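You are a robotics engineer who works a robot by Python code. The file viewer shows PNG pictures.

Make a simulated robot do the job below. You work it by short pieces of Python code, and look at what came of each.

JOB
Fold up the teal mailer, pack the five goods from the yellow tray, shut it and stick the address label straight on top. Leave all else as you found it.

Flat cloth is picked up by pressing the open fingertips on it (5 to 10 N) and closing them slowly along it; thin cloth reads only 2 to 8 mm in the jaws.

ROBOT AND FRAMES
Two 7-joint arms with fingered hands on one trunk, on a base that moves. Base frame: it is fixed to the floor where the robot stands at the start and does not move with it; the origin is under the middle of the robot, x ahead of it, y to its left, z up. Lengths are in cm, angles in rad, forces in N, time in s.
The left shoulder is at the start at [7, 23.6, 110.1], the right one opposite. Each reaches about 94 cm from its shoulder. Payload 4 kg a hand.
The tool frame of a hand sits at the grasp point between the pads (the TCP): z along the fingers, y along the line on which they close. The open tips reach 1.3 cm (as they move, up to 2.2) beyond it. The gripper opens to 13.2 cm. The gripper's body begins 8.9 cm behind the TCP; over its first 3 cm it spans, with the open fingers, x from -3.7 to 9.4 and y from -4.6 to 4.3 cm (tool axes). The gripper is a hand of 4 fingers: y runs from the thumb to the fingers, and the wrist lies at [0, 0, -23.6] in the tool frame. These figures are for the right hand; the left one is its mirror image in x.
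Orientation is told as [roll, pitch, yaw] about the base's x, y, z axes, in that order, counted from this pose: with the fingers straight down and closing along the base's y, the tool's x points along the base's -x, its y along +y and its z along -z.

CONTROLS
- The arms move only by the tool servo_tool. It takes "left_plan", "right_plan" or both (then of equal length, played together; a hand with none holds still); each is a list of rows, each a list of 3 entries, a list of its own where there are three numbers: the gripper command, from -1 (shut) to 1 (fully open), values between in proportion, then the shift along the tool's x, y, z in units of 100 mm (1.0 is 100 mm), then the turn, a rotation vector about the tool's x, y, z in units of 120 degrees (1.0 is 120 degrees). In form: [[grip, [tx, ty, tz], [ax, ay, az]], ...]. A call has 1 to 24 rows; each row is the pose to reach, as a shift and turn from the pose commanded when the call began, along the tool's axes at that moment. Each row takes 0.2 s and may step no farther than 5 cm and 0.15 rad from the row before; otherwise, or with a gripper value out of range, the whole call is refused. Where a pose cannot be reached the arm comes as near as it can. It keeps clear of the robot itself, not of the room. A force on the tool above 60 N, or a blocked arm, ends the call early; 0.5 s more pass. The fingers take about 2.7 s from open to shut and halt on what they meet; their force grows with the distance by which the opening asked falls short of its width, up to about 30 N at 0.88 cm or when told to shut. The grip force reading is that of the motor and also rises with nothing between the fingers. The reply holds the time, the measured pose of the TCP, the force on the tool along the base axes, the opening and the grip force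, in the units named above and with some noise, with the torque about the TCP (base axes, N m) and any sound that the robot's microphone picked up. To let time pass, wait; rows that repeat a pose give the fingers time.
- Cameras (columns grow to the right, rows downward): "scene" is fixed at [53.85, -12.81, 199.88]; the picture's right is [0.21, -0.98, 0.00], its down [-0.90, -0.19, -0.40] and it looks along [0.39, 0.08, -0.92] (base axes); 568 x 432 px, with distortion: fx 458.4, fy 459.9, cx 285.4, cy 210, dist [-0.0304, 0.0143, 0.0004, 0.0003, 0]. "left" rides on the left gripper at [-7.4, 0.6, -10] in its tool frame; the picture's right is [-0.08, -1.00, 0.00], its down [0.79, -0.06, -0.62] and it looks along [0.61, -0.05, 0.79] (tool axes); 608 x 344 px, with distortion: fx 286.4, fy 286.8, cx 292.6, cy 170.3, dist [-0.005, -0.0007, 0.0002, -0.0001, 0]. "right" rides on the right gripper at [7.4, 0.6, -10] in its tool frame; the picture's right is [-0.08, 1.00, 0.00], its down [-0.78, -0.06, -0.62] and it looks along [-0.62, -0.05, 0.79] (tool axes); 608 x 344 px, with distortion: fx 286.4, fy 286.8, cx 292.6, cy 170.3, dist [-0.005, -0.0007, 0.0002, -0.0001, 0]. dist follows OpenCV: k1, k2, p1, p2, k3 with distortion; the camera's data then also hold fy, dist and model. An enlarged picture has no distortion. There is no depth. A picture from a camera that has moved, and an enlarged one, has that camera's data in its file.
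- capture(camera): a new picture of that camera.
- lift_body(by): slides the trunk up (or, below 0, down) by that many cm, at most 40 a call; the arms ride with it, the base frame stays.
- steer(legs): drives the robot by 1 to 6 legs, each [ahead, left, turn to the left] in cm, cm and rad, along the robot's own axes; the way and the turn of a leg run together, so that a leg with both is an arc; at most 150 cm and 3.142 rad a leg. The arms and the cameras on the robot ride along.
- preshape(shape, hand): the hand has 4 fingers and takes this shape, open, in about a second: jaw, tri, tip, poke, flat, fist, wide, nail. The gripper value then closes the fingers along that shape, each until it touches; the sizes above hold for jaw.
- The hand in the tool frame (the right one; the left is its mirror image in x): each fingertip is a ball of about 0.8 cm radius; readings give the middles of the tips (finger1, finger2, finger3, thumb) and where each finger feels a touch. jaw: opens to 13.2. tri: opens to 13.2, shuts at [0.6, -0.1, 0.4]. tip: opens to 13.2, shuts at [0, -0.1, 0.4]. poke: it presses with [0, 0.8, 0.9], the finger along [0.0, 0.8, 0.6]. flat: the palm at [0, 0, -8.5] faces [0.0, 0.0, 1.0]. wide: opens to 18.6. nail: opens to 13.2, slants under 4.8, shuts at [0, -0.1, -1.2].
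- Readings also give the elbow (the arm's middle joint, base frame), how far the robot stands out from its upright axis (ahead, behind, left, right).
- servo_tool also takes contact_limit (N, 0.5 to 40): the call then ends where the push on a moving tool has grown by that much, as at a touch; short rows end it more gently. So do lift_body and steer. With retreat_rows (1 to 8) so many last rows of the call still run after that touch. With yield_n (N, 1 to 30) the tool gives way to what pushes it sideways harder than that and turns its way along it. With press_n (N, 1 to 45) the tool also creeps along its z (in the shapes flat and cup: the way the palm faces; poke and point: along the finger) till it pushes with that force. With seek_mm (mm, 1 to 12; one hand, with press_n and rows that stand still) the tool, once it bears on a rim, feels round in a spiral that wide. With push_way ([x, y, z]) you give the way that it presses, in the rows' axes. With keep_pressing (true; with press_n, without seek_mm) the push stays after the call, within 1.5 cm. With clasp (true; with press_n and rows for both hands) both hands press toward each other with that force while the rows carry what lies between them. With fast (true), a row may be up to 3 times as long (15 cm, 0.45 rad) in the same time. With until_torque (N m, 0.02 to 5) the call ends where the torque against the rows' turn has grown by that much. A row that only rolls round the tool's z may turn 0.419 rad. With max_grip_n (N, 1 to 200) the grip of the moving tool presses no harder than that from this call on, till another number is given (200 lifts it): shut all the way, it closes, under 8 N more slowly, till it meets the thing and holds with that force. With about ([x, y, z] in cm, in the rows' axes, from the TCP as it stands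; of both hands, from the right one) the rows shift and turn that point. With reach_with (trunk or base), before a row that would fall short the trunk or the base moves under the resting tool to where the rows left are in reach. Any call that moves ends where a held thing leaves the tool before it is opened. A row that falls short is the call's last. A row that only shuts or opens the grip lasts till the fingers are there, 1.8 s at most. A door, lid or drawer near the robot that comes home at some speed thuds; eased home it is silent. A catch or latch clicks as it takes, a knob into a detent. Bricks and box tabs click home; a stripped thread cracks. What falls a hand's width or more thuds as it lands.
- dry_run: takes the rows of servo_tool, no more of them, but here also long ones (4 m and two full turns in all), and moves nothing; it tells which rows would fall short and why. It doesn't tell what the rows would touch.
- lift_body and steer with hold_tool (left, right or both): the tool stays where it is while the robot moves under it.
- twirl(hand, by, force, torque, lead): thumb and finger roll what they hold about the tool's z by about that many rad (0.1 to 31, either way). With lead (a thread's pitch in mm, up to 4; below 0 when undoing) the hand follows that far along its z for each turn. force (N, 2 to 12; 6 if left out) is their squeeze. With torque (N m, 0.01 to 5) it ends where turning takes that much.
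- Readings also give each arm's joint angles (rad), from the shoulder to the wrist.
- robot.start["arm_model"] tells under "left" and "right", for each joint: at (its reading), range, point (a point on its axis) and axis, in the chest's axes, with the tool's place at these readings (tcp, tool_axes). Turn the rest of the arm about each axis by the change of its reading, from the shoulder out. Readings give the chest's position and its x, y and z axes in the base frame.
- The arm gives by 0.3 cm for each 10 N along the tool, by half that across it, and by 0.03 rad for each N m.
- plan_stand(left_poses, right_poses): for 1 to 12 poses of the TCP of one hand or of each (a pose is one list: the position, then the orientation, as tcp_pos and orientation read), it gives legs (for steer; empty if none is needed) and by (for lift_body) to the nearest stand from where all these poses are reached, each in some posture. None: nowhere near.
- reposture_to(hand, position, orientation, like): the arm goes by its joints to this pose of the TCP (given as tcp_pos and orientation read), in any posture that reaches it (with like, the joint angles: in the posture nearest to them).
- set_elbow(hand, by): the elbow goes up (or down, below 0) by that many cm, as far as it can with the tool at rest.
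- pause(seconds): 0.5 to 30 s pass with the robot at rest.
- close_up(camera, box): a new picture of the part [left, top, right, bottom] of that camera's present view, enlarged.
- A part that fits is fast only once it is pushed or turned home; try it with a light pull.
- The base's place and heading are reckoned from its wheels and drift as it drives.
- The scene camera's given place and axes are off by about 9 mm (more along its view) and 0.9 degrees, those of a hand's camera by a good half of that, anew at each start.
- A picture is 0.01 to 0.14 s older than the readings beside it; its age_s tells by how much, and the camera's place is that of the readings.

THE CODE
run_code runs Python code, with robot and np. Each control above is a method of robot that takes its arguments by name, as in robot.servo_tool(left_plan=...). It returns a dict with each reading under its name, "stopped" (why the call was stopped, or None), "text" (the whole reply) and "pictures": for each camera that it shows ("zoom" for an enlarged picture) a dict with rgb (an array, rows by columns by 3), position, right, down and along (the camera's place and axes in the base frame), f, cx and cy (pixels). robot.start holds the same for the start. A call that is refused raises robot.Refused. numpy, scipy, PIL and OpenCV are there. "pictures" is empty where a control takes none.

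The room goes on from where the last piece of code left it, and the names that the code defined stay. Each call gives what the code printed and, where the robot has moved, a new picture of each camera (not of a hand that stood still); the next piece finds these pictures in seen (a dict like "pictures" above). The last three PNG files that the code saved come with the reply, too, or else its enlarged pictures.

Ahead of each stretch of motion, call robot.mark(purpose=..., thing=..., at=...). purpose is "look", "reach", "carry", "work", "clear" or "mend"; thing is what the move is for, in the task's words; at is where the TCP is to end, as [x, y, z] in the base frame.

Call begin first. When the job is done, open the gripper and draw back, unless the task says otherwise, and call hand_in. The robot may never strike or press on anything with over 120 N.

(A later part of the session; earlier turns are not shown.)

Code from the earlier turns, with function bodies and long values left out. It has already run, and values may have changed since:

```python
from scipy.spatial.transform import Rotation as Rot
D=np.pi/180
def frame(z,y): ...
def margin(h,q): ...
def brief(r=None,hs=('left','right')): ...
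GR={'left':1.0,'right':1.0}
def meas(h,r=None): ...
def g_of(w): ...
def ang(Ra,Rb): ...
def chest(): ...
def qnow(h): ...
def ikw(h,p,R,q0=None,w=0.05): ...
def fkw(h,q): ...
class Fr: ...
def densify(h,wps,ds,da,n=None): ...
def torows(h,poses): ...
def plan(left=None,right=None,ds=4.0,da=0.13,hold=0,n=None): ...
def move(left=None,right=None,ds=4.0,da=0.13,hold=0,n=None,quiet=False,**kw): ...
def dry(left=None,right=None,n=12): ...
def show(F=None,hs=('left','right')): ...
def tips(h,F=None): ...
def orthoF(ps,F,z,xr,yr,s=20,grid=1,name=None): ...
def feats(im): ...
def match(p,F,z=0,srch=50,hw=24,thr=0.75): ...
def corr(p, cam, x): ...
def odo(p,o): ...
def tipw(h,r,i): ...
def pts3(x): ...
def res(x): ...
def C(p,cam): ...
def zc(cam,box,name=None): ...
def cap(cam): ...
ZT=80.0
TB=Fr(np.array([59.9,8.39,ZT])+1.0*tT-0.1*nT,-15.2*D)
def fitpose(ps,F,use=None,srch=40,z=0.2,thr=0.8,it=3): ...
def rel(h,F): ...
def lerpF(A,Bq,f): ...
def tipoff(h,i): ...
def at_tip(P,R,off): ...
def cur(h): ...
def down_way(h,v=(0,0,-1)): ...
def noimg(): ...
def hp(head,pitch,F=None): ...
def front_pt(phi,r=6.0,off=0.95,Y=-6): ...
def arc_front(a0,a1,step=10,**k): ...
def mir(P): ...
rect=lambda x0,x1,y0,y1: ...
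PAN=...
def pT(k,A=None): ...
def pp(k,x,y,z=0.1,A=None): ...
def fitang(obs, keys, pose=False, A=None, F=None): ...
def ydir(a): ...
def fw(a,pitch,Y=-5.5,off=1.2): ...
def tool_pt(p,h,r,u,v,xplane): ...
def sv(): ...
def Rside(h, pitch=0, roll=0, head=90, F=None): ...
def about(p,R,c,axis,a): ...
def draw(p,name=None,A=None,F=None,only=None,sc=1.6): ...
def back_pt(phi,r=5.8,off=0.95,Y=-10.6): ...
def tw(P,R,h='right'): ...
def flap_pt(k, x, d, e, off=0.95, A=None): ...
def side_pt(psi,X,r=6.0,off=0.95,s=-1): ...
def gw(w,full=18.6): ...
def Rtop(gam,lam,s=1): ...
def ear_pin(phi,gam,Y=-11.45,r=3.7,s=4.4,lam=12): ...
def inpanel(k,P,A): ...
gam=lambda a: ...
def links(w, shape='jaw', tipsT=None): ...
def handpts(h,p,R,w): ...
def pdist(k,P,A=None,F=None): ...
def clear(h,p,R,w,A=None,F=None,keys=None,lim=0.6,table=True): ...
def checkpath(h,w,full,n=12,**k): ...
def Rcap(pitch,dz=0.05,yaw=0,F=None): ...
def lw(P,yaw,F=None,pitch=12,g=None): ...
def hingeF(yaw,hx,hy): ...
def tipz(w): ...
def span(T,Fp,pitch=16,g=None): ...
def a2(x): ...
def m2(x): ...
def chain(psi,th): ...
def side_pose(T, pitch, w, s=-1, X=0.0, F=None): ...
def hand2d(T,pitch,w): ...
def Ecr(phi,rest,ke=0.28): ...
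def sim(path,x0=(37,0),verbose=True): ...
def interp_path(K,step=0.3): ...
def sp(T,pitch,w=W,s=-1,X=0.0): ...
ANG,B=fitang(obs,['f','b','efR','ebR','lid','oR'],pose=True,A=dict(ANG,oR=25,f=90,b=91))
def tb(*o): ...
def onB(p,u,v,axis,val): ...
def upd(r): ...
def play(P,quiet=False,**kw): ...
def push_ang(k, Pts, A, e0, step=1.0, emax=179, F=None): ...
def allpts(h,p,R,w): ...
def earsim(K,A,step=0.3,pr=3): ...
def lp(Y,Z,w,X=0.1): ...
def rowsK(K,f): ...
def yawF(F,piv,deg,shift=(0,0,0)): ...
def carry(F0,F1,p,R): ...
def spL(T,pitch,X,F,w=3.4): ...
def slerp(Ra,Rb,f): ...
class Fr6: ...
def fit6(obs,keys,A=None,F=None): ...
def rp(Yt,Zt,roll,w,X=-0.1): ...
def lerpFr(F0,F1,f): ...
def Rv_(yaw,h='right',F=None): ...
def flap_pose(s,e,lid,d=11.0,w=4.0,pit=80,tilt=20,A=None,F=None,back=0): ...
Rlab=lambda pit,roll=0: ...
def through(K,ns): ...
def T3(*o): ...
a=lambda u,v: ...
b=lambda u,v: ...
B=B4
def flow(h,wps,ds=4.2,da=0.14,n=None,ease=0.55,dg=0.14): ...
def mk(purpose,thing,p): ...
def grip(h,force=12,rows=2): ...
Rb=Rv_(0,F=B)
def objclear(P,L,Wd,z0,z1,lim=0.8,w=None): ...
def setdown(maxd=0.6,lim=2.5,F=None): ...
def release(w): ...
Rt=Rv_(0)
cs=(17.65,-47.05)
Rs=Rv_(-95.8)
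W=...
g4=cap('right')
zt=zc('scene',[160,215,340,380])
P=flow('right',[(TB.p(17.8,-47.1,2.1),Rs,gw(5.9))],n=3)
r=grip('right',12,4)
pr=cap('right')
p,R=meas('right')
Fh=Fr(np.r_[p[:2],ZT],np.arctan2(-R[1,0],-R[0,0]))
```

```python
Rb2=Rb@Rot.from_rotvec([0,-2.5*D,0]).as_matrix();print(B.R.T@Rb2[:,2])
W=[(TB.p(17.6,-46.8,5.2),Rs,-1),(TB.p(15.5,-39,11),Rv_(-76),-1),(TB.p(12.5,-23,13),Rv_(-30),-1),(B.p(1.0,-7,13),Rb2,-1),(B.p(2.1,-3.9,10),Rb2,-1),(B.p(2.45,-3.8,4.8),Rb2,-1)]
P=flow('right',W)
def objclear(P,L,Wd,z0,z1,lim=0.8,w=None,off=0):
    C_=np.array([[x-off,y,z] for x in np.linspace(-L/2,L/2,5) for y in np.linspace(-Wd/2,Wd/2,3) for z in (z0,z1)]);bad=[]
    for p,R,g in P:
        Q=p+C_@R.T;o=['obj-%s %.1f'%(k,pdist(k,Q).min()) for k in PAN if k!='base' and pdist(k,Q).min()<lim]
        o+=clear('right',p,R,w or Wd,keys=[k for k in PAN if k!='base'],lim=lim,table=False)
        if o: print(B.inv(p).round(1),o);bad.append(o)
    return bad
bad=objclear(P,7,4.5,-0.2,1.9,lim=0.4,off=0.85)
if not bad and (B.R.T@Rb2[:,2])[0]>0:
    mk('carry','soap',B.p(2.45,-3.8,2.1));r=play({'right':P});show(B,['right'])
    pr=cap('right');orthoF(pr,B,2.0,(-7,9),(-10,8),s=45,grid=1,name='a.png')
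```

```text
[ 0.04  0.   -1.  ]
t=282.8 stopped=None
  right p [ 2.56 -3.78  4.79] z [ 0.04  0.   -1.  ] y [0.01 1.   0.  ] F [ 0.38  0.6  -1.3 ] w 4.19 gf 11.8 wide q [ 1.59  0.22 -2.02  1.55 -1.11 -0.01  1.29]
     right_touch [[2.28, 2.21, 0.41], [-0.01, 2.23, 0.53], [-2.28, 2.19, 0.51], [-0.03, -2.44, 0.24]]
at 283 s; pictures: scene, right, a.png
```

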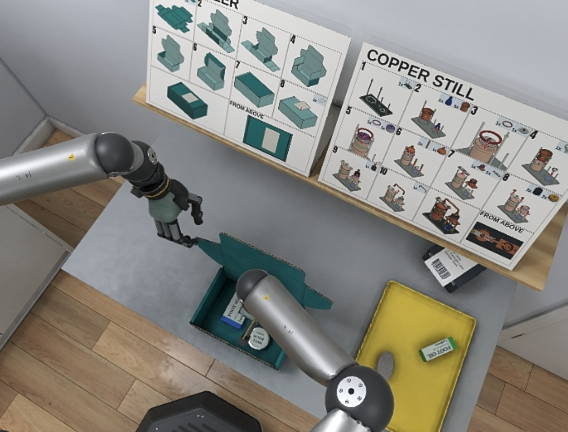

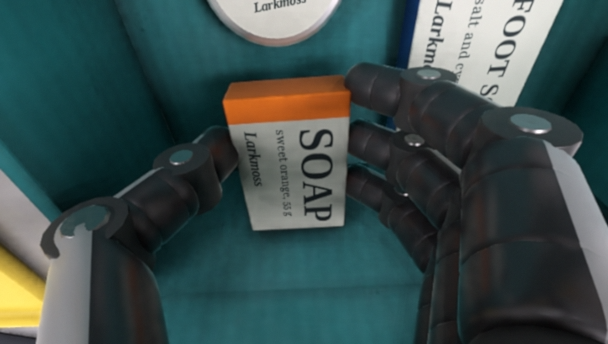

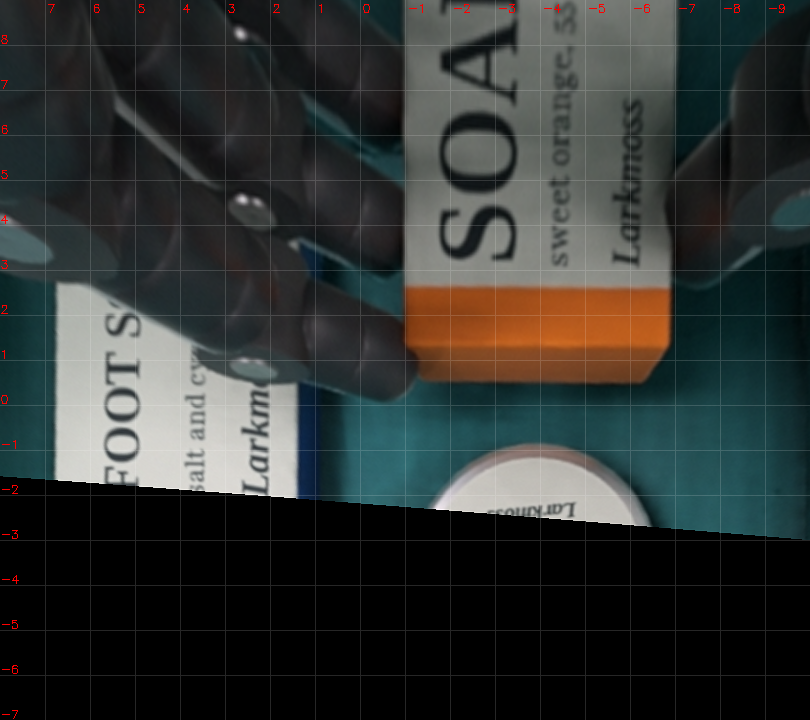

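```python
mk('carry','soap',B.p(2.3,-3.8,2.1))
r=play({'right':flow('right',[(B.p(2.3,-3.8,2.6),Rb2,-1)],n=3)})
p,R=cur('right');p1=B.p(2.3,-3.8,1.7);r=play({'right':[(p+(p1-p)*f,R,-1) for f in (0.4,0.7,1)]},quiet=True,contact_limit=2.5);show(B,['right'])
zz=B.inv(meas('right')[0])[2]
if zz<2.45:
    mk('clear','soap',B.p(1.5,-4,11));release(5.6)
    cp=(18.15,-38.9);Rp=Rv_(9)
    W=[(B.p(2.2,-3.8,5),Rb2,gw(5.6)),(B.p(1.0,-5.2,10.8),Rb,gw(5.8)),(TB.p(12.5,-22,12),Rv_(5),gw(6.2)),(TB.p(16,-33,10.5),Rp,gw(6.4)),(TB.p(18,-38.3,7.2),Rp,gw(6.4)),(TB.p(*cp,4.7),Rp,gw(6.4))]
    P=flow('right',W)
    for p,R,g in P:
        o=clear('right',p,R,6.0,lim=0.4,table=False)
        if o: print(B.inv(p).round(1),o)
    mk('reach','pumice stone',TB.p(*cp,1.95));r=play({'right':P});show(TB,['right'])
    g5=cap('right');orthoF(g5,TB,1.8,(10,34),(-55,-33),s=35,grid=1,name='b.png');zt=zc('scene',[160,215,340,380]);draw(zt,'c.png',sc=1.5);zq=zc('right',[200,0,380,200],'a.png')
```

```text
>> stopped in row 3 (right hand): the force on the tool changed by as much as was asked; the commanded pose now lies on the row's line, as far along as the tool got
  STOP stopped in row 3 (right hand): the force on the tool changed by as much as was asked; the commanded pose now lies on the row's line, as far along as the tool got
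t=285.1 stopped=stopped in row 3 (right hand): the force on the tool changed by as much as was asked; the commanded pose now lies on the row's line, as far along as the tool got
  right p [ 2.22 -3.78  2.09] z [ 0.04 -0.   -1.  ] y [-0.  1. -0.] F [ 0.12 -0.08 -0.4 ] w 4.2 gf 11.8 wide q [ 1.55  0.2  -2.06  1.51 -1.07 -0.04  1.28]
     right_touch [[2.35, 2.29, 0.48], [-0.01, 2.22, 0.48], [-2.29, 2.28, 0.54], [-0.02, -2.37, 0.29]]
t=290.3 stopped=None
  right p [ 18.1  -38.77   4.42] z [ 0.  0. -1.] y [-0.15  0.99  0.  ] F [-0.08  0.29  0.1 ] w 6.29 gf 0.0 wide q [ 1.66  0.82 -2.15  1.49 -1.05  0.1   0.53]
at 290 s; pictures: scene, right, b.png, c.png, a.png
```

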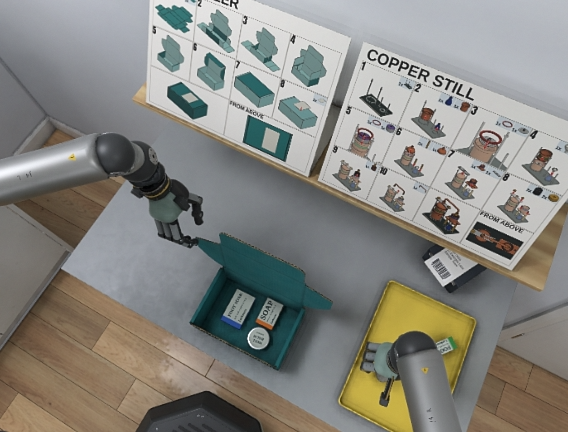

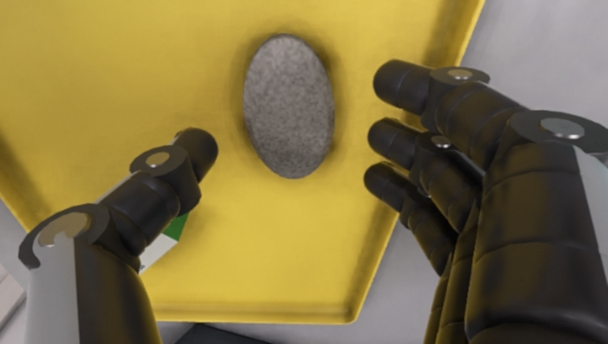

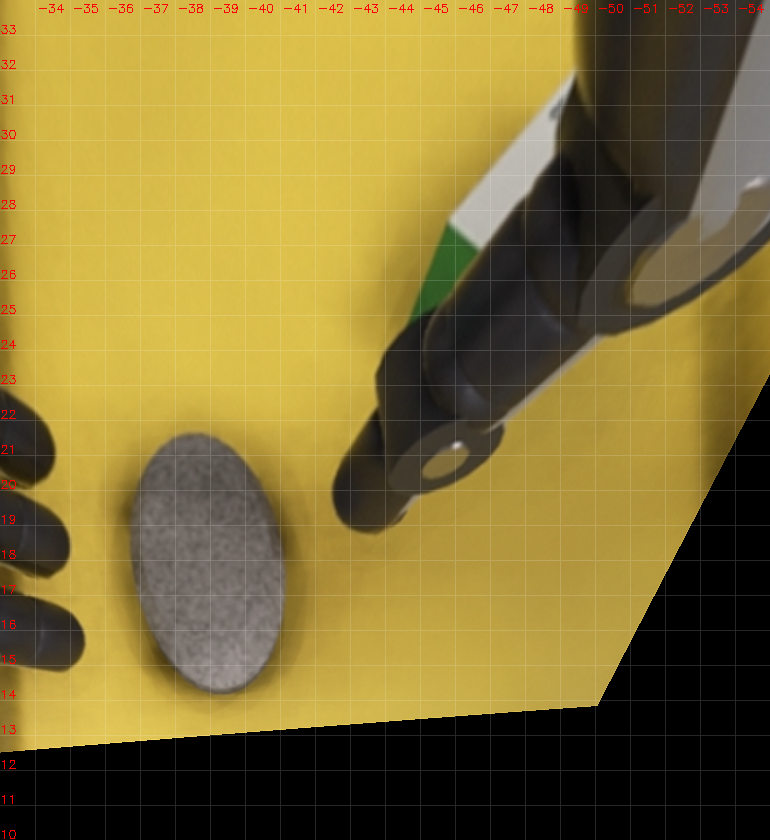

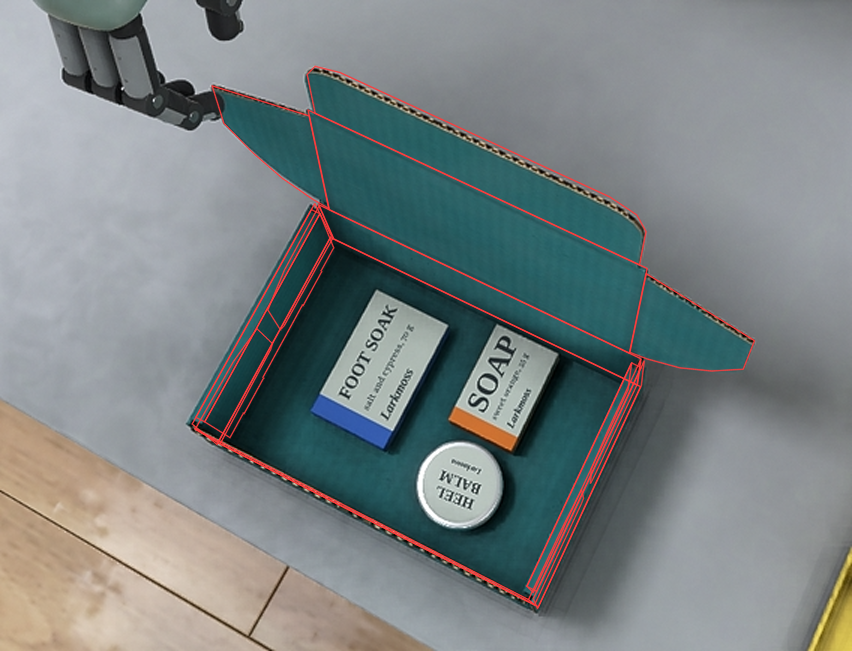

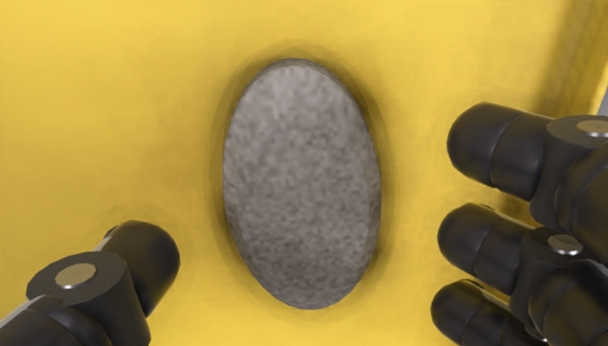

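```python
Rp2=Rp@Rot.from_rotvec([-0.035,0,0]).as_matrix()
P=flow('right',[(TB.p(17.95,-38.9,1.85),Rp2,gw(6.0))],n=3);mk('reach','pumice stone',P[-1][0]);r=play({'right':P});show(TB,['right']);print(tips('right',TB));r=grip('right',12,4);show(TB,['right']);print(tips('right',TB))
```

```text
t=291.3 stopped=None
  right p [ 18.   -38.96   1.9 ] z [-0.01  0.03 -1.  ] y [-0.15  0.99  0.03] F [-0.14 -0.25  1.2 ] w 5.93 gf 0.2 wide q [ 1.63  0.8  -2.2   1.44 -0.98  0.14  0.52]
     right_touch [None, None, None, [-0.18, -4.44, 1.38]]
[[ 15.17 -35.53   1.51]
 [ 17.45 -35.23   1.56]
 [ 19.74 -34.92   1.5 ]
 [ 18.62 -42.8    1.38]]
t=293.3 stopped=None
  right p [ 18.   -38.98   1.89] z [-0.01  0.03 -1.  ] y [-0.15  0.99  0.03] F [-0.53 -0.35  1.3 ] w 3.73 gf 8.4 wide q [ 1.63  0.8  -2.2   1.45 -0.98  0.14  0.51]
     right_touch [[1.96, 1.68, 0.46], [-0.04, 2.09, 0.54], [-2.11, 1.78, 0.51], [-0.12, -2.19, 0.41]]
[[ 15.37 -37.22   1.49]
 [ 17.48 -36.2    1.45]
 [ 19.88 -36.29   1.38]
 [ 18.42 -41.75   1.46]]
at 293 s; pictures: scene, right
```

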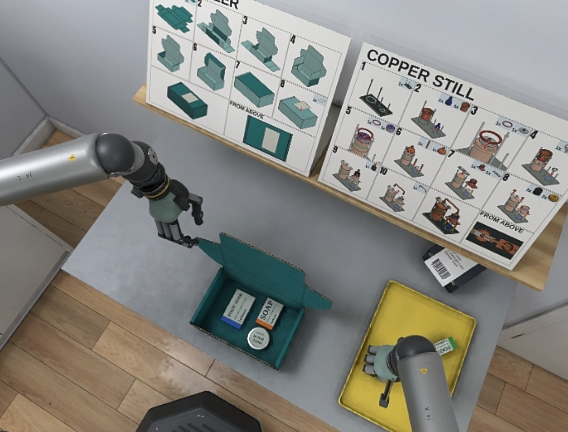

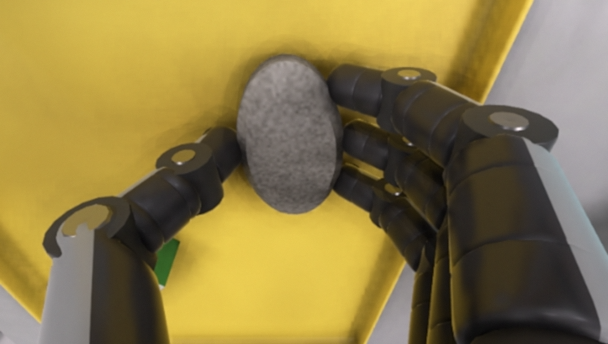

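```python
Rb3=Rb@Rot.from_rotvec([-0.035,0,0]).as_matrix()
W=[(TB.p(17.8,-38.6,5),Rp2,-1),(TB.p(15,-32,11),Rv_(7)@Rot.from_rotvec([-0.035,0,0]).as_matrix(),-1),(TB.p(12.8,-21,12.8),Rb3,-1),(B.p(1.0,-7,12.6),Rb3,-1),(B.p(1.9,-3.9,9.5),Rb3,-1),(B.p(2.1,-3.8,4.4),Rb3,-1)]
P=flow('right',W);bad=objclear(P,7.4,4.4,-0.4,1.6,lim=0.25)
mk('carry','pumice stone',B.p(2.1,-3.8,3.7));r=play({'right':P});show(B,['right'])
if not r['stopped'] and r['right_grip_width']>3 and r['right_gripper_force']>6:
    p,R=cur('right');p1=B.p(2.1,-3.8,3.1);r=play({'right':[(p+(p1-p)*f,R,-1) for f in (0.3,0.55,0.8,1)]},quiet=True,contact_limit=2.5);show(B,['right'])
```

```text
t=296.8 stopped=None
  right p [ 1.93 -3.86  4.48] z [-0.    0.04 -1.  ] y [-0.01  1.    0.04] F [ 1.19  0.17 -0.7 ] w 3.62 gf 12.0 wide q [ 1.58  0.25 -2.    1.55 -1.1   0.04  1.26]
     right_touch [[1.92, 1.61, 0.51], [-0.08, 2.11, 0.49], [-2.18, 1.82, 0.49], [-0.07, -2.18, 0.47]]
  >> stopped in row 4 (right hand): the force on the tool changed by as much as was asked; the commanded pose now lies on the row's line, as far along as the tool got
  STOP stopped in row 4 (right hand): the force on the tool changed by as much as was asked; the commanded pose now lies on the row's line, as far along as the tool got
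t=298.2 stopped=stopped in row 4 (right hand): the force on the tool changed by as much as was asked; the commanded pose now lies on the row's line, as far along as the tool got
  right p [ 1.98 -3.89  3.6 ] z [-0.    0.04 -1.  ] y [-0.01  1.    0.04] F [ 0.81 -0.84  0.8 ] w 3.66 gf 11.8 wide q [ 1.57  0.24 -2.01  1.52 -1.09  0.03  1.24]
     right_touch [[2.01, 1.53, 0.56], [-0.07, 2.05, 0.46], [-2.1, 1.74, 0.53], [-0.15, -2.2, 0.39]]
at 298 s; pictures: scene, right
```

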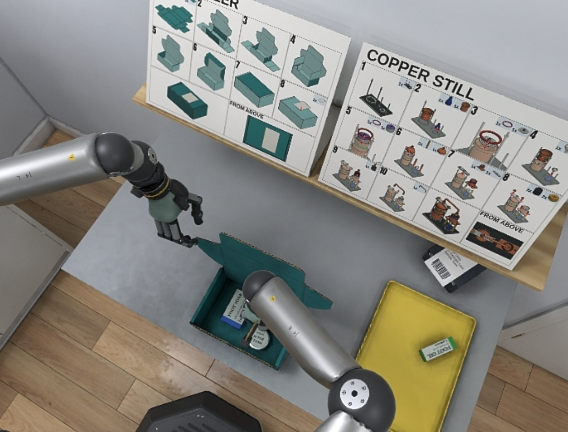

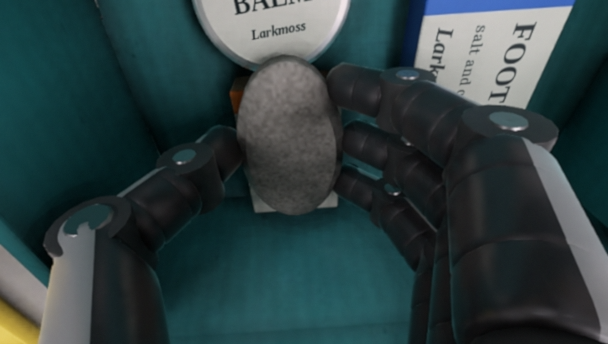

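```python
mk('clear','pumice stone',B.p(1.2,-5,11));release(5.6)
co=(28.06,-48.9);Ro=Rv_(-40.3)
W=[(B.p(1.9,-3.9,6.5),Rb3,gw(5.6)),(B.p(0.9,-5.4,11),Rb,gw(5.6)),(TB.p(13,-22,12),Rv_(-10),gw(5.4)),(TB.p(22,-39,11),Rv_(-30),gw(5.2)),(TB.p(27.5,-48,8),Rv_(-39),gw(5.2)),(TB.p(*co,5.6),Ro,gw(5.2))]
P=flow('right',W)
mk('reach','foot oil box',TB.p(*co,2.4));r=play({'right':P});show(TB,['right'])
g6=cap('right');p,R=meas('right');Fh=Fr(np.r_[p[:2],ZT],np.arctan2(-R[1,0],-R[0,0]));orthoF(g6,Fh,3.25,(-6,7),(-6,6),s=45,grid=1,name='a.png');zt=zc('scene',[160,215,340,380]);draw(zt,'c.png',sc=1.5);zd2=zc('right',[300,150,560,344],'b.png')
```

```text
t=303.1 stopped=None
  right p [ 28.09 -48.77   5.91] z [ 0.   -0.01 -1.  ] y [ 0.65  0.76 -0.  ] F [ 0.29  1.22 -0.6 ] w 5.25 gf 0.0 wide q [ 1.54  0.56 -2.18  0.66 -1.13  0.45  0.92]
at 303 s; pictures: scene, right, a.png, c.png, b.png
```

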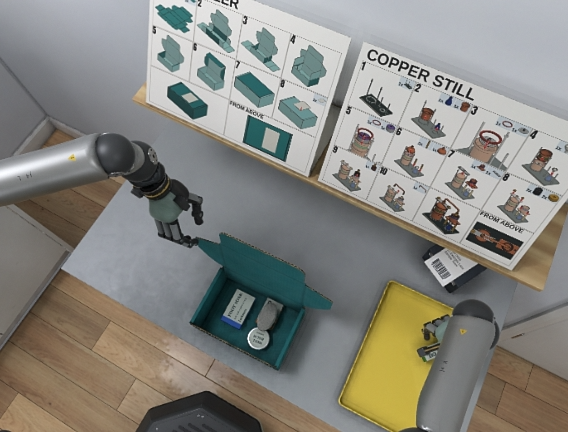

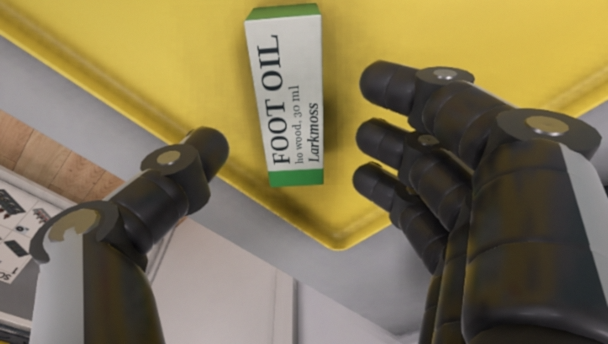

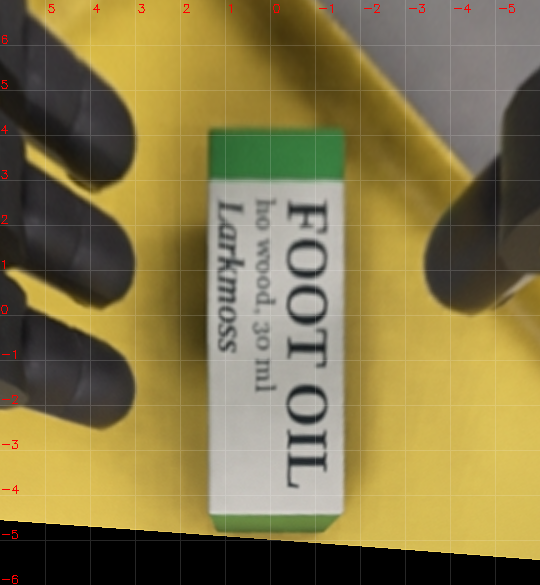

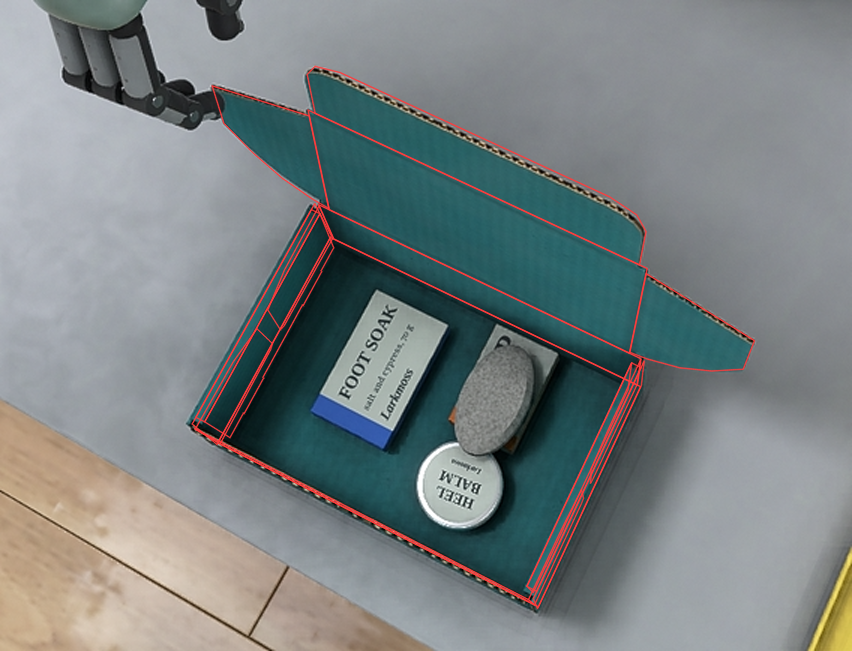

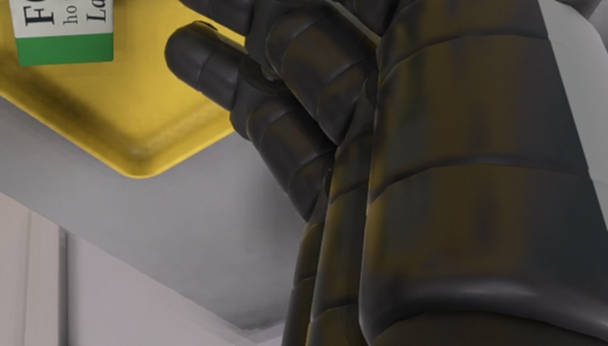

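```python
P=flow('right',[(TB.p(28.0,-48.8,2.5),Ro,gw(4.8))],n=3);mk('reach','foot oil box',P[-1][0]);r=play({'right':P});r=grip('right',12,4);show(TB,['right'])
if 2.2<r['right_grip_width']<3.3 and r['right_gripper_force']>8:
    W=[(TB.p(27.7,-48.4,5.5),Ro,-1),(TB.p(21,-38,11.5),Rv_(-28),-1),(TB.p(13,-22,13.2),Rv_(-8),-1),(B.p(0.5,-6,13.2),Rb,-1),(B.p(0.9,2.8,11.8),Rb,-1),(B.p(1.1,4.1,8.5),Rb,-1),(B.p(1.1,4.1,5.0),Rb,-1)]
    P=flow('right',W);bad=objclear(P,8.5,3,-0.8,2.2,lim=0.5)
    if not bad:
        mk('carry','foot oil box',B.p(1.1,4.1,4.25));r=play({'right':P});show(B,['right'])
        if not r['stopped'] and r['right_grip_width']>2:
            p,R=cur('right');p1=B.p(1.1,4.1,3.7);r=play({'right':[(p+(p1-p)*f,R,-1) for f in (0.3,0.55,0.8,1)]},quiet=True,contact_limit=2.5);show(B,['right'])
```

```text
t=306.8 stopped=None
  right p [ 28.07 -48.78   2.43] z [ 0.01  0.   -1.  ] y [0.65 0.76 0.  ] F [ 0.02  0.32 -0.5 ] w 2.5 gf 11.9 wide q [ 1.46  0.53 -2.18  0.58 -1.08  0.47  0.92]
     right_touch [[2.29, 1.42, 0.48], [0.02, 1.49, 0.52], [-2.27, 1.57, 0.52], [-0.03, -1.52, 0.41]]
t=311.6 stopped=None
  right p [1.19 3.94 5.08] z [-0.  0. -1.] y [-0.  1.  0.] F [ 0.28 -0.35 -0.5 ] w 2.49 gf 11.7 wide q [ 1.59  0.02 -2.01  1.41 -1.14  0.08  1.37]
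     right_touch [[2.31, 1.45, 0.55], [0.02, 1.42, 0.4], [-2.27, 1.44, 0.57], [0.04, -1.57, 0.41]]
  >> stopped in row 4 (right hand): the force on the tool changed by as much as was asked; the commanded pose now lies on the row's line, as far along as the tool got
  STOP stopped in row 4 (right hand): the force on the tool changed by as much as was asked; the commanded pose now lies on the row's line, as far along as the tool got
t=313.2 stopped=stopped in row 4 (right hand): the force on the tool changed by as much as was asked; the commanded pose now lies on the row's line, as far along as the tool got
  right p [1.04 4.15 3.87] z [-0.  0. -1.] y [-0.  1.  0.] F [-0.27 -0.16  0.  ] w 2.5 gf 12.2 wide q [ 1.57  0.01 -2.02  1.4  -1.13  0.07  1.37]
     right_touch [[2.3, 1.5, 0.59], [-0.02, 1.52, 0.54], [-2.33, 1.5, 0.52], [0.0, -1.5, 0.39]]
at 313 s; pictures: scene, right
```

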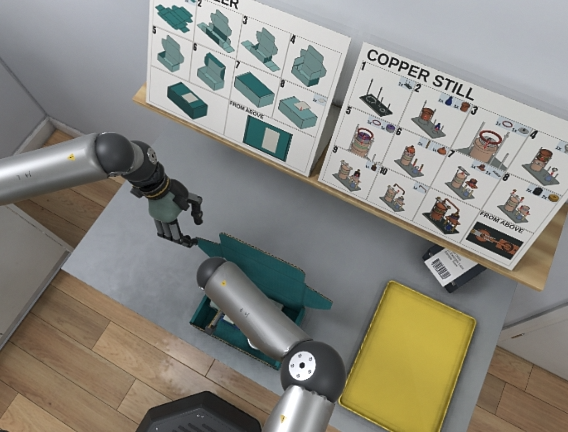

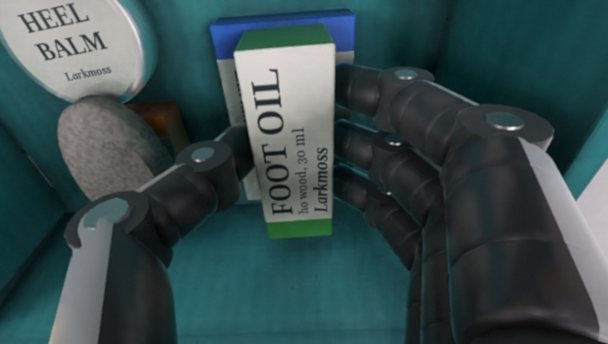

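```python
mk('clear','foot oil box',B.p(0.5,2,12));release(4.4)
pw,Rw=flap_pose(-1,0,ANG['lid'],pit=70,tilt=0,back=5.5);print(B.inv(pw))
W=[(B.p(1.0,4.1,7),Rb,gw(4.4)),(B.p(0.3,2,12),slerp(Rb,Rw,0.05),gw(4.2)),(B.p(-1,-8,19),slerp(Rb,Rw,0.4),gw(3.6)),(B.p(3,-16,24.5),slerp(Rb,Rw,0.8),gw(3.2)),(pw,Rw,gw(3))]
P=flow('right',W);bad=False
for p,R,g in P:
    o=clear('right',p,R,(g+1)*9.3,lim=1.0,table=False)
    if o: print(B.inv(p).round(1),o);bad=True
t=robot.dry_run(right_plan=torows('right',P))['text'];print(t)
if not bad and t.startswith('every'):
    mk('reach','teal mailer right dust flap',pw);r=play({'right':P});show()
    pr=cap('right');pl=cap('left');draw(pr,'a.png',sc=2);draw(pl,'b.png',sc=2);zt=zc('scene',[160,215,350,380]);draw(zt,'c.png',sc=2)
```

```text
[  9.74 -16.6   23.98]
every row is in reach
right fingertips at the last pose, as now bent (base frame): [[73.3, -17.1, 103.0], [73.9, -15.0, 103.8], [74.5, -12.9, 104.6], [79.9, -16.4, 103.3]]
t=318.3 stopped=None
  left p [ 9.43 17.47 24.31] z [-0.07 -0.34 -0.94] y [-1.    0.03  0.07] F [ 0.32  0.38 -0.1 ] w 3.12 gf 0.1 wide q [ 1.97  0.64 -2.06  1.53 -1.08  0.59 -0.59]
  right p [  9.68 -16.55  23.89] z [-0.11  0.35 -0.93] y [-0.99  0.    0.12] F [ 0.31 -0.03  0.4 ] w 3.14 gf 0.1 wide q [ 1.97  0.54 -2.15  1.38 -1.06  0.72 -0.67]
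at 318 s; pictures: scene, right, a.png, b.png, c.png
```

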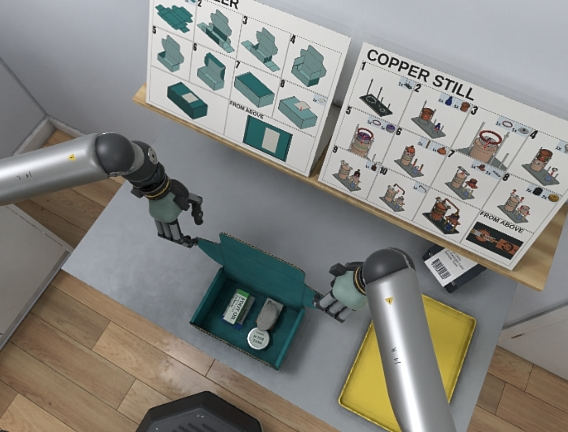

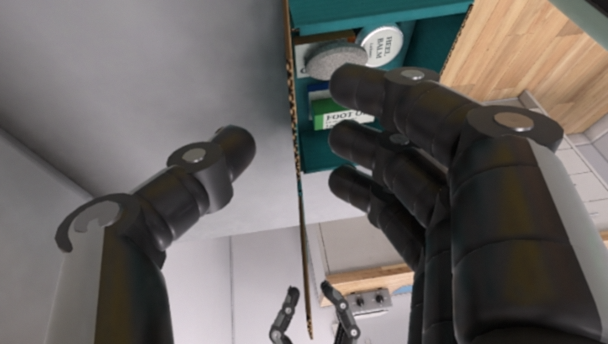

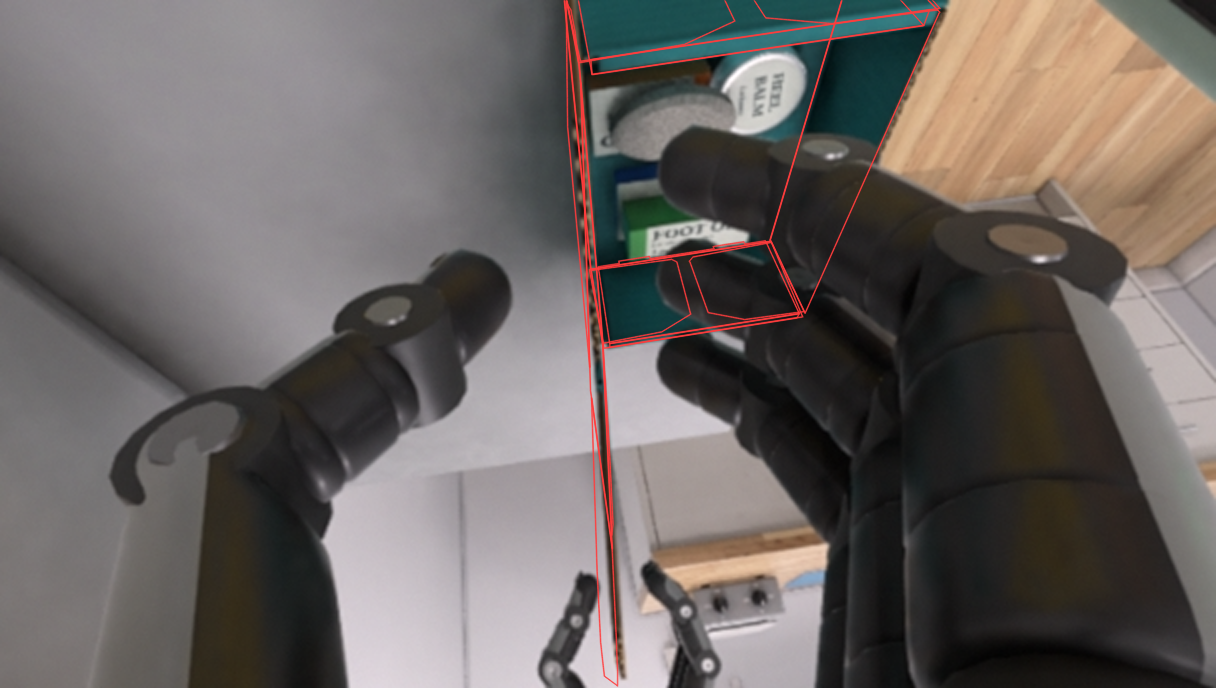

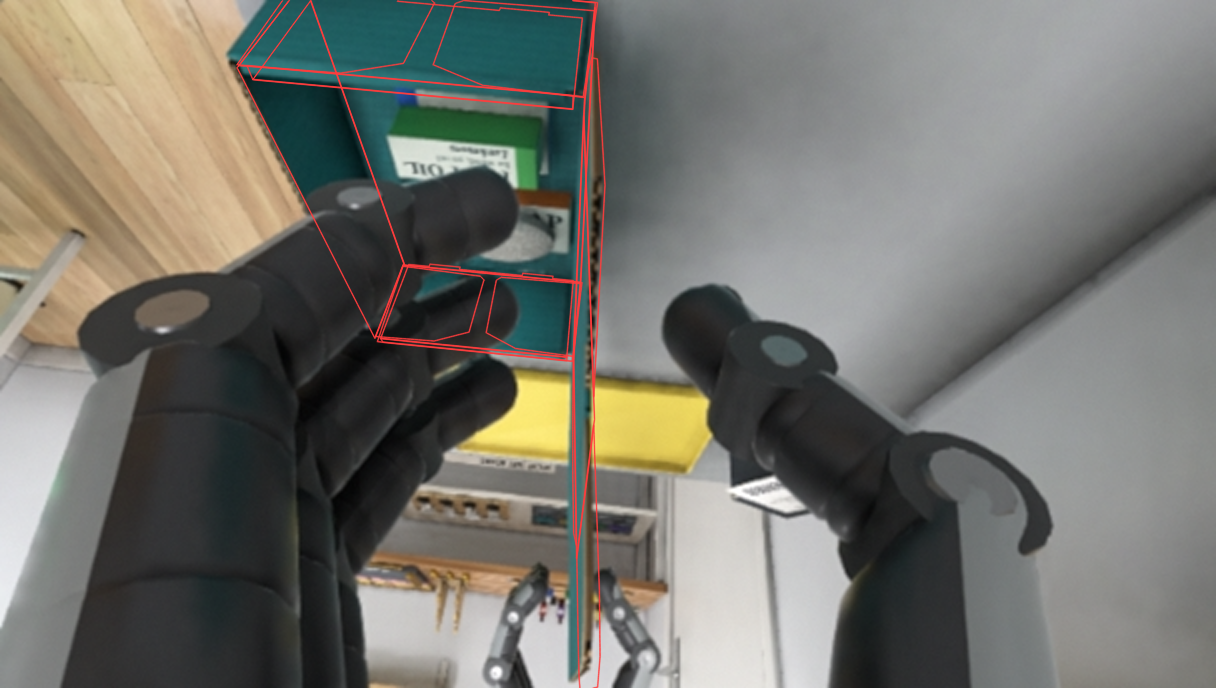

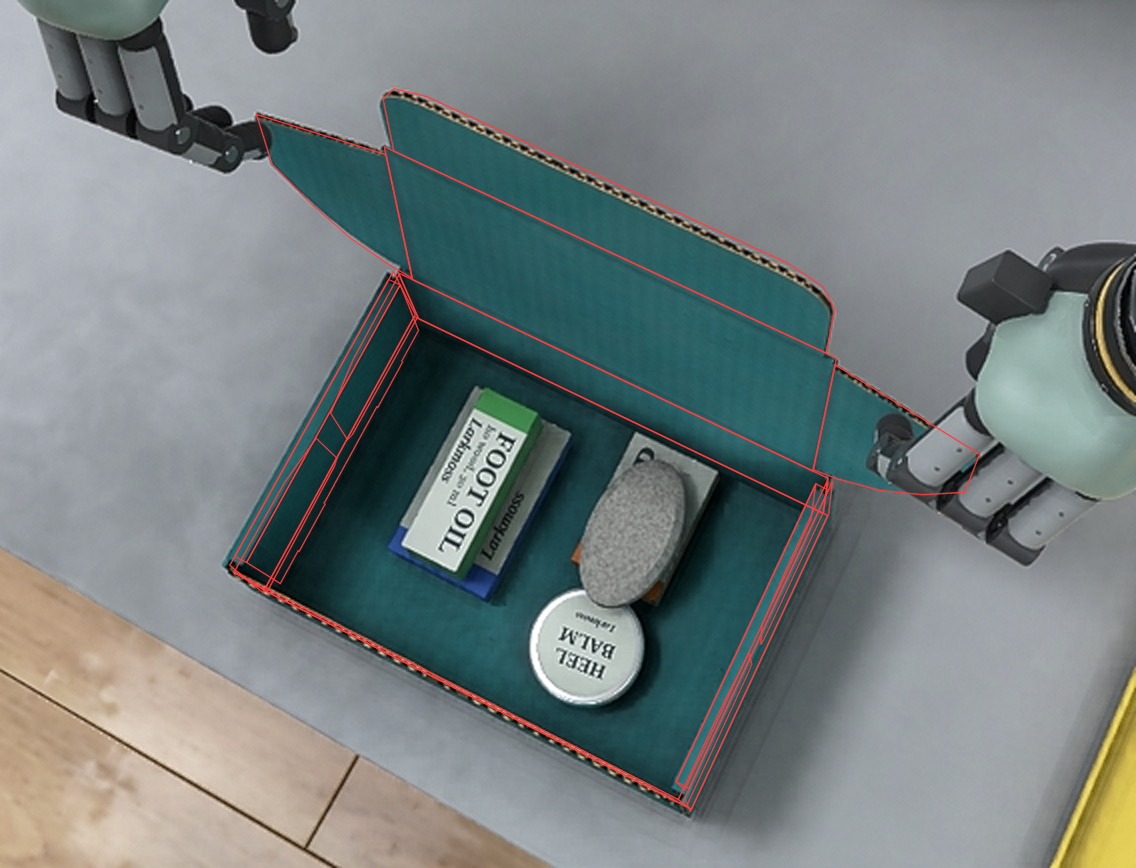

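```python
B=Fr(B.p(0,0.12,0),B.a);ANG['lid']=-4.7;L0=ANG['lid']
def fp(s,e,l,t,back=0,g=-1): return flap_pose(s,e,l,pit=70,tilt=t,back=back)+(g,)
PP={h:flow(h,[fp(s,0,L0,0,3.2,gw(3)),fp(s,0,L0,0,0,gw(2.2))],n=5) for h,s in (('left',1),('right',-1))}
mk('reach','teal mailer dust flaps',PP['right'][-1][0]);r=play(PP);show()
r=upd(robot.servo_tool(left_plan=[[-1,[0,0,0],[0,0,0]]]*3,right_plan=[[-1,[0,0,0],[0,0,0]]]*3,max_grip_n=18));GR.update(left=-1,right=-1);show()
SW={h:[fp(s,e,L0,20*min(1,e/90)) for e in (2,7,14,22,30,38,46,54,62,70,77,84,89,92.5)] for h,s in (('left',1),('right',-1))}
print(robot.dry_run(left_plan=torows('left',SW['left']),right_plan=torows('right',SW['right']))['text'])
print([round(ang(a[1],b[1]),3) for a,b in zip(SW['left'],SW['left'][1:])])
pr=cap('right');pl=cap('left');draw(pr,'a.png',sc=1.5);draw(pl,'b.png',sc=1.5);
```

```text
t=319.9 stopped=None
  left p [ 8.98 14.71 19.03] z [-0.1  -0.34 -0.93] y [-0.99  0.    0.1 ] F [-0.17 -0.14 -1.3 ] w 2.15 gf 0.2 wide q [ 1.85  0.59 -2.04  1.51 -1.02  0.53 -0.53]
  right p [  9.12 -14.68  19.02] z [-0.1   0.34 -0.94] y [-0.99  0.    0.1 ] F [0.06 0.63 0.1 ] w 2.39 gf 0.1 wide q [ 1.87  0.54 -2.12  1.43 -0.99  0.61 -0.62]
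t=322.5 stopped=None
  left p [ 9.   14.7  19.06] z [-0.1  -0.34 -0.93] y [-0.99  0.    0.1 ] F [ 0.22 -1.39  0.3 ] w 0.0 gf 18.3 wide q [ 1.85  0.59 -2.04  1.51 -1.02  0.53 -0.53]
     left_touch [[-2.35, 0.1, 0.5], [0.04, 0.06, 0.42], [2.36, 0.09, 0.49], [-0.04, -0.22, 0.33]]
  right p [  9.07 -14.69  19.06] z [-0.1   0.34 -0.94] y [-0.99  0.    0.1 ] F [-0.16  1.6  -0.6 ] w 0.02 gf 17.9 wide q [ 1.88  0.54 -2.12  1.43 -0.99  0.61 -0.62]
     right_touch [[2.28, 0.09, 0.51], [-0.05, 0.13, 0.47], [-2.27, 0.16, 0.51], [0.01, -0.23, 0.3]]
every row is in reach
left fingertips at the last pose, as now bent (base frame): [[76.1, 11.3, 98.4], [78.3, 10.9, 98.9], [80.5, 10.5, 99.5], [78.7, 12.4, 98.6]]
right fingertips at the last pose, as now bent (base frame): [[71.7, -7.5, 98.4], [73.9, -8.1, 98.9], [76.0, -8.7, 99.5], [73.6, -9.5, 98.6]]
[np.float64(0.083), np.float64(0.116), np.float64(0.132), np.float64(0.132), np.float64(0.132), np.float64(0.132), np.float64(0.132), np.float64(0.132), np.float64(0.132), np.float64(0.116), np.float64(0.116), np.float64(0.083), np.float64(0.06)]
at 322 s; pictures: scene, right, left, a.png, b.png
```

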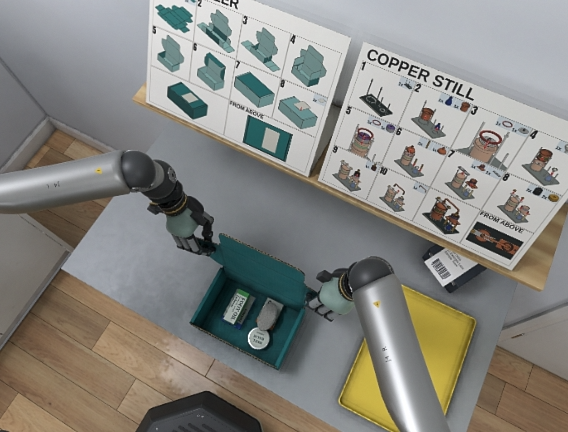

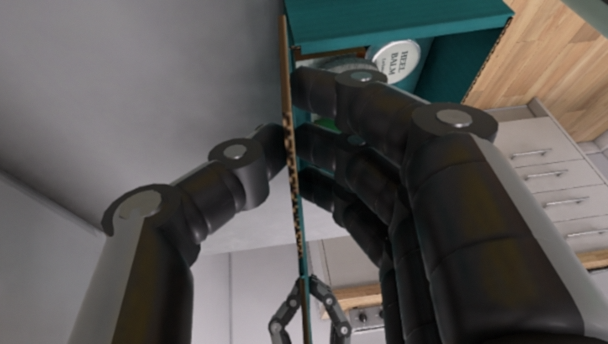

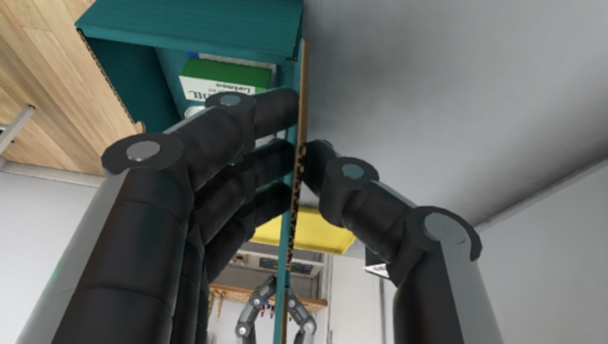

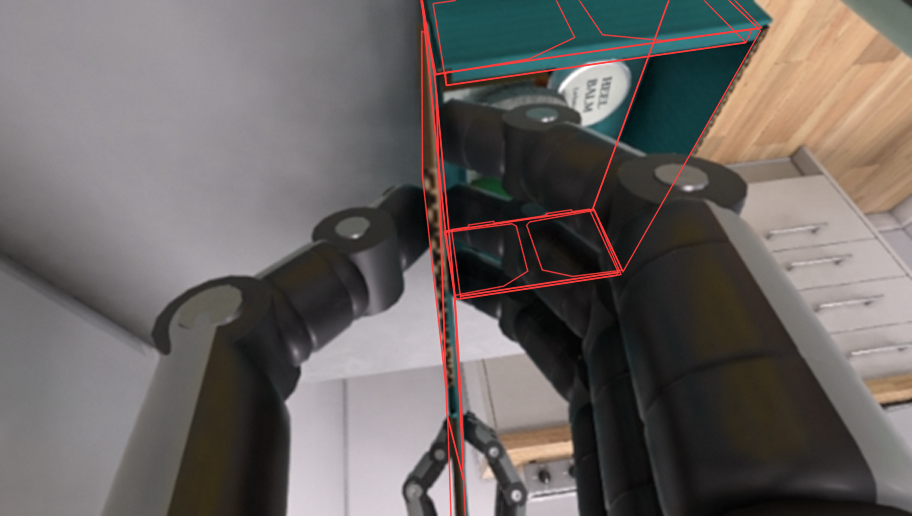

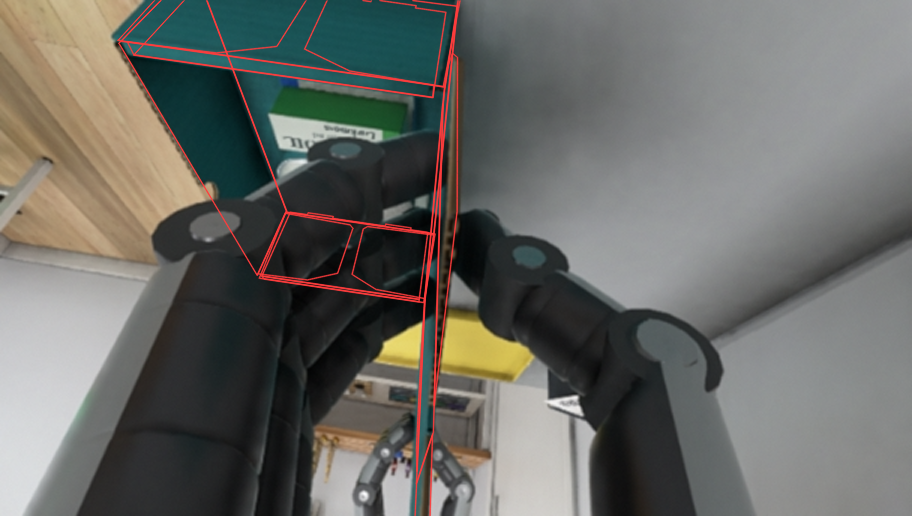

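```python
mk('work','teal mailer dust flaps',SW['right'][-1][0]);r=play(SW);show()
ANG.update(dL=92.5,dR=92.5)
pr=cap('right');pl=cap('left');draw(pr,'a.png',sc=2);draw(pl,'b.png',sc=2);zt=zc('scene',[160,215,350,380]);draw(zt,'c.png',sc=2);
```

```text
t=325.7 stopped=None
  left p [ 4.8  10.74 19.15] z [ 0.24 -0.32 -0.92] y [-0.04 -0.95  0.32] F [-0.64  1.9   0.8 ] w 0.0 gf 18.3 wide q [ 1.71  0.76 -1.77  1.98 -1.04 -0.08  1.24]
     left_touch [[-2.27, 0.11, 0.29], [-0.03, 0.21, 0.42], [2.28, 0.24, 0.45], [0.01, -0.14, 0.55]]
  right p [  4.93 -10.66  19.1 ] z [ 0.24  0.33 -0.92] y [-0.04  0.94  0.33] F [ 0.16 -2.94 -1.1 ] w 0.02 gf 18.2 wide q [ 1.74  0.78 -1.81  1.94 -1.   -0.02  1.13]
     right_touch [[2.2, 0.2, 0.37], [0.06, 0.18, 0.35], [-2.27, 0.2, 0.36], [0.03, -0.17, 0.47]]
at 326 s; pictures: scene, right, left, a.png, b.png, c.png
```

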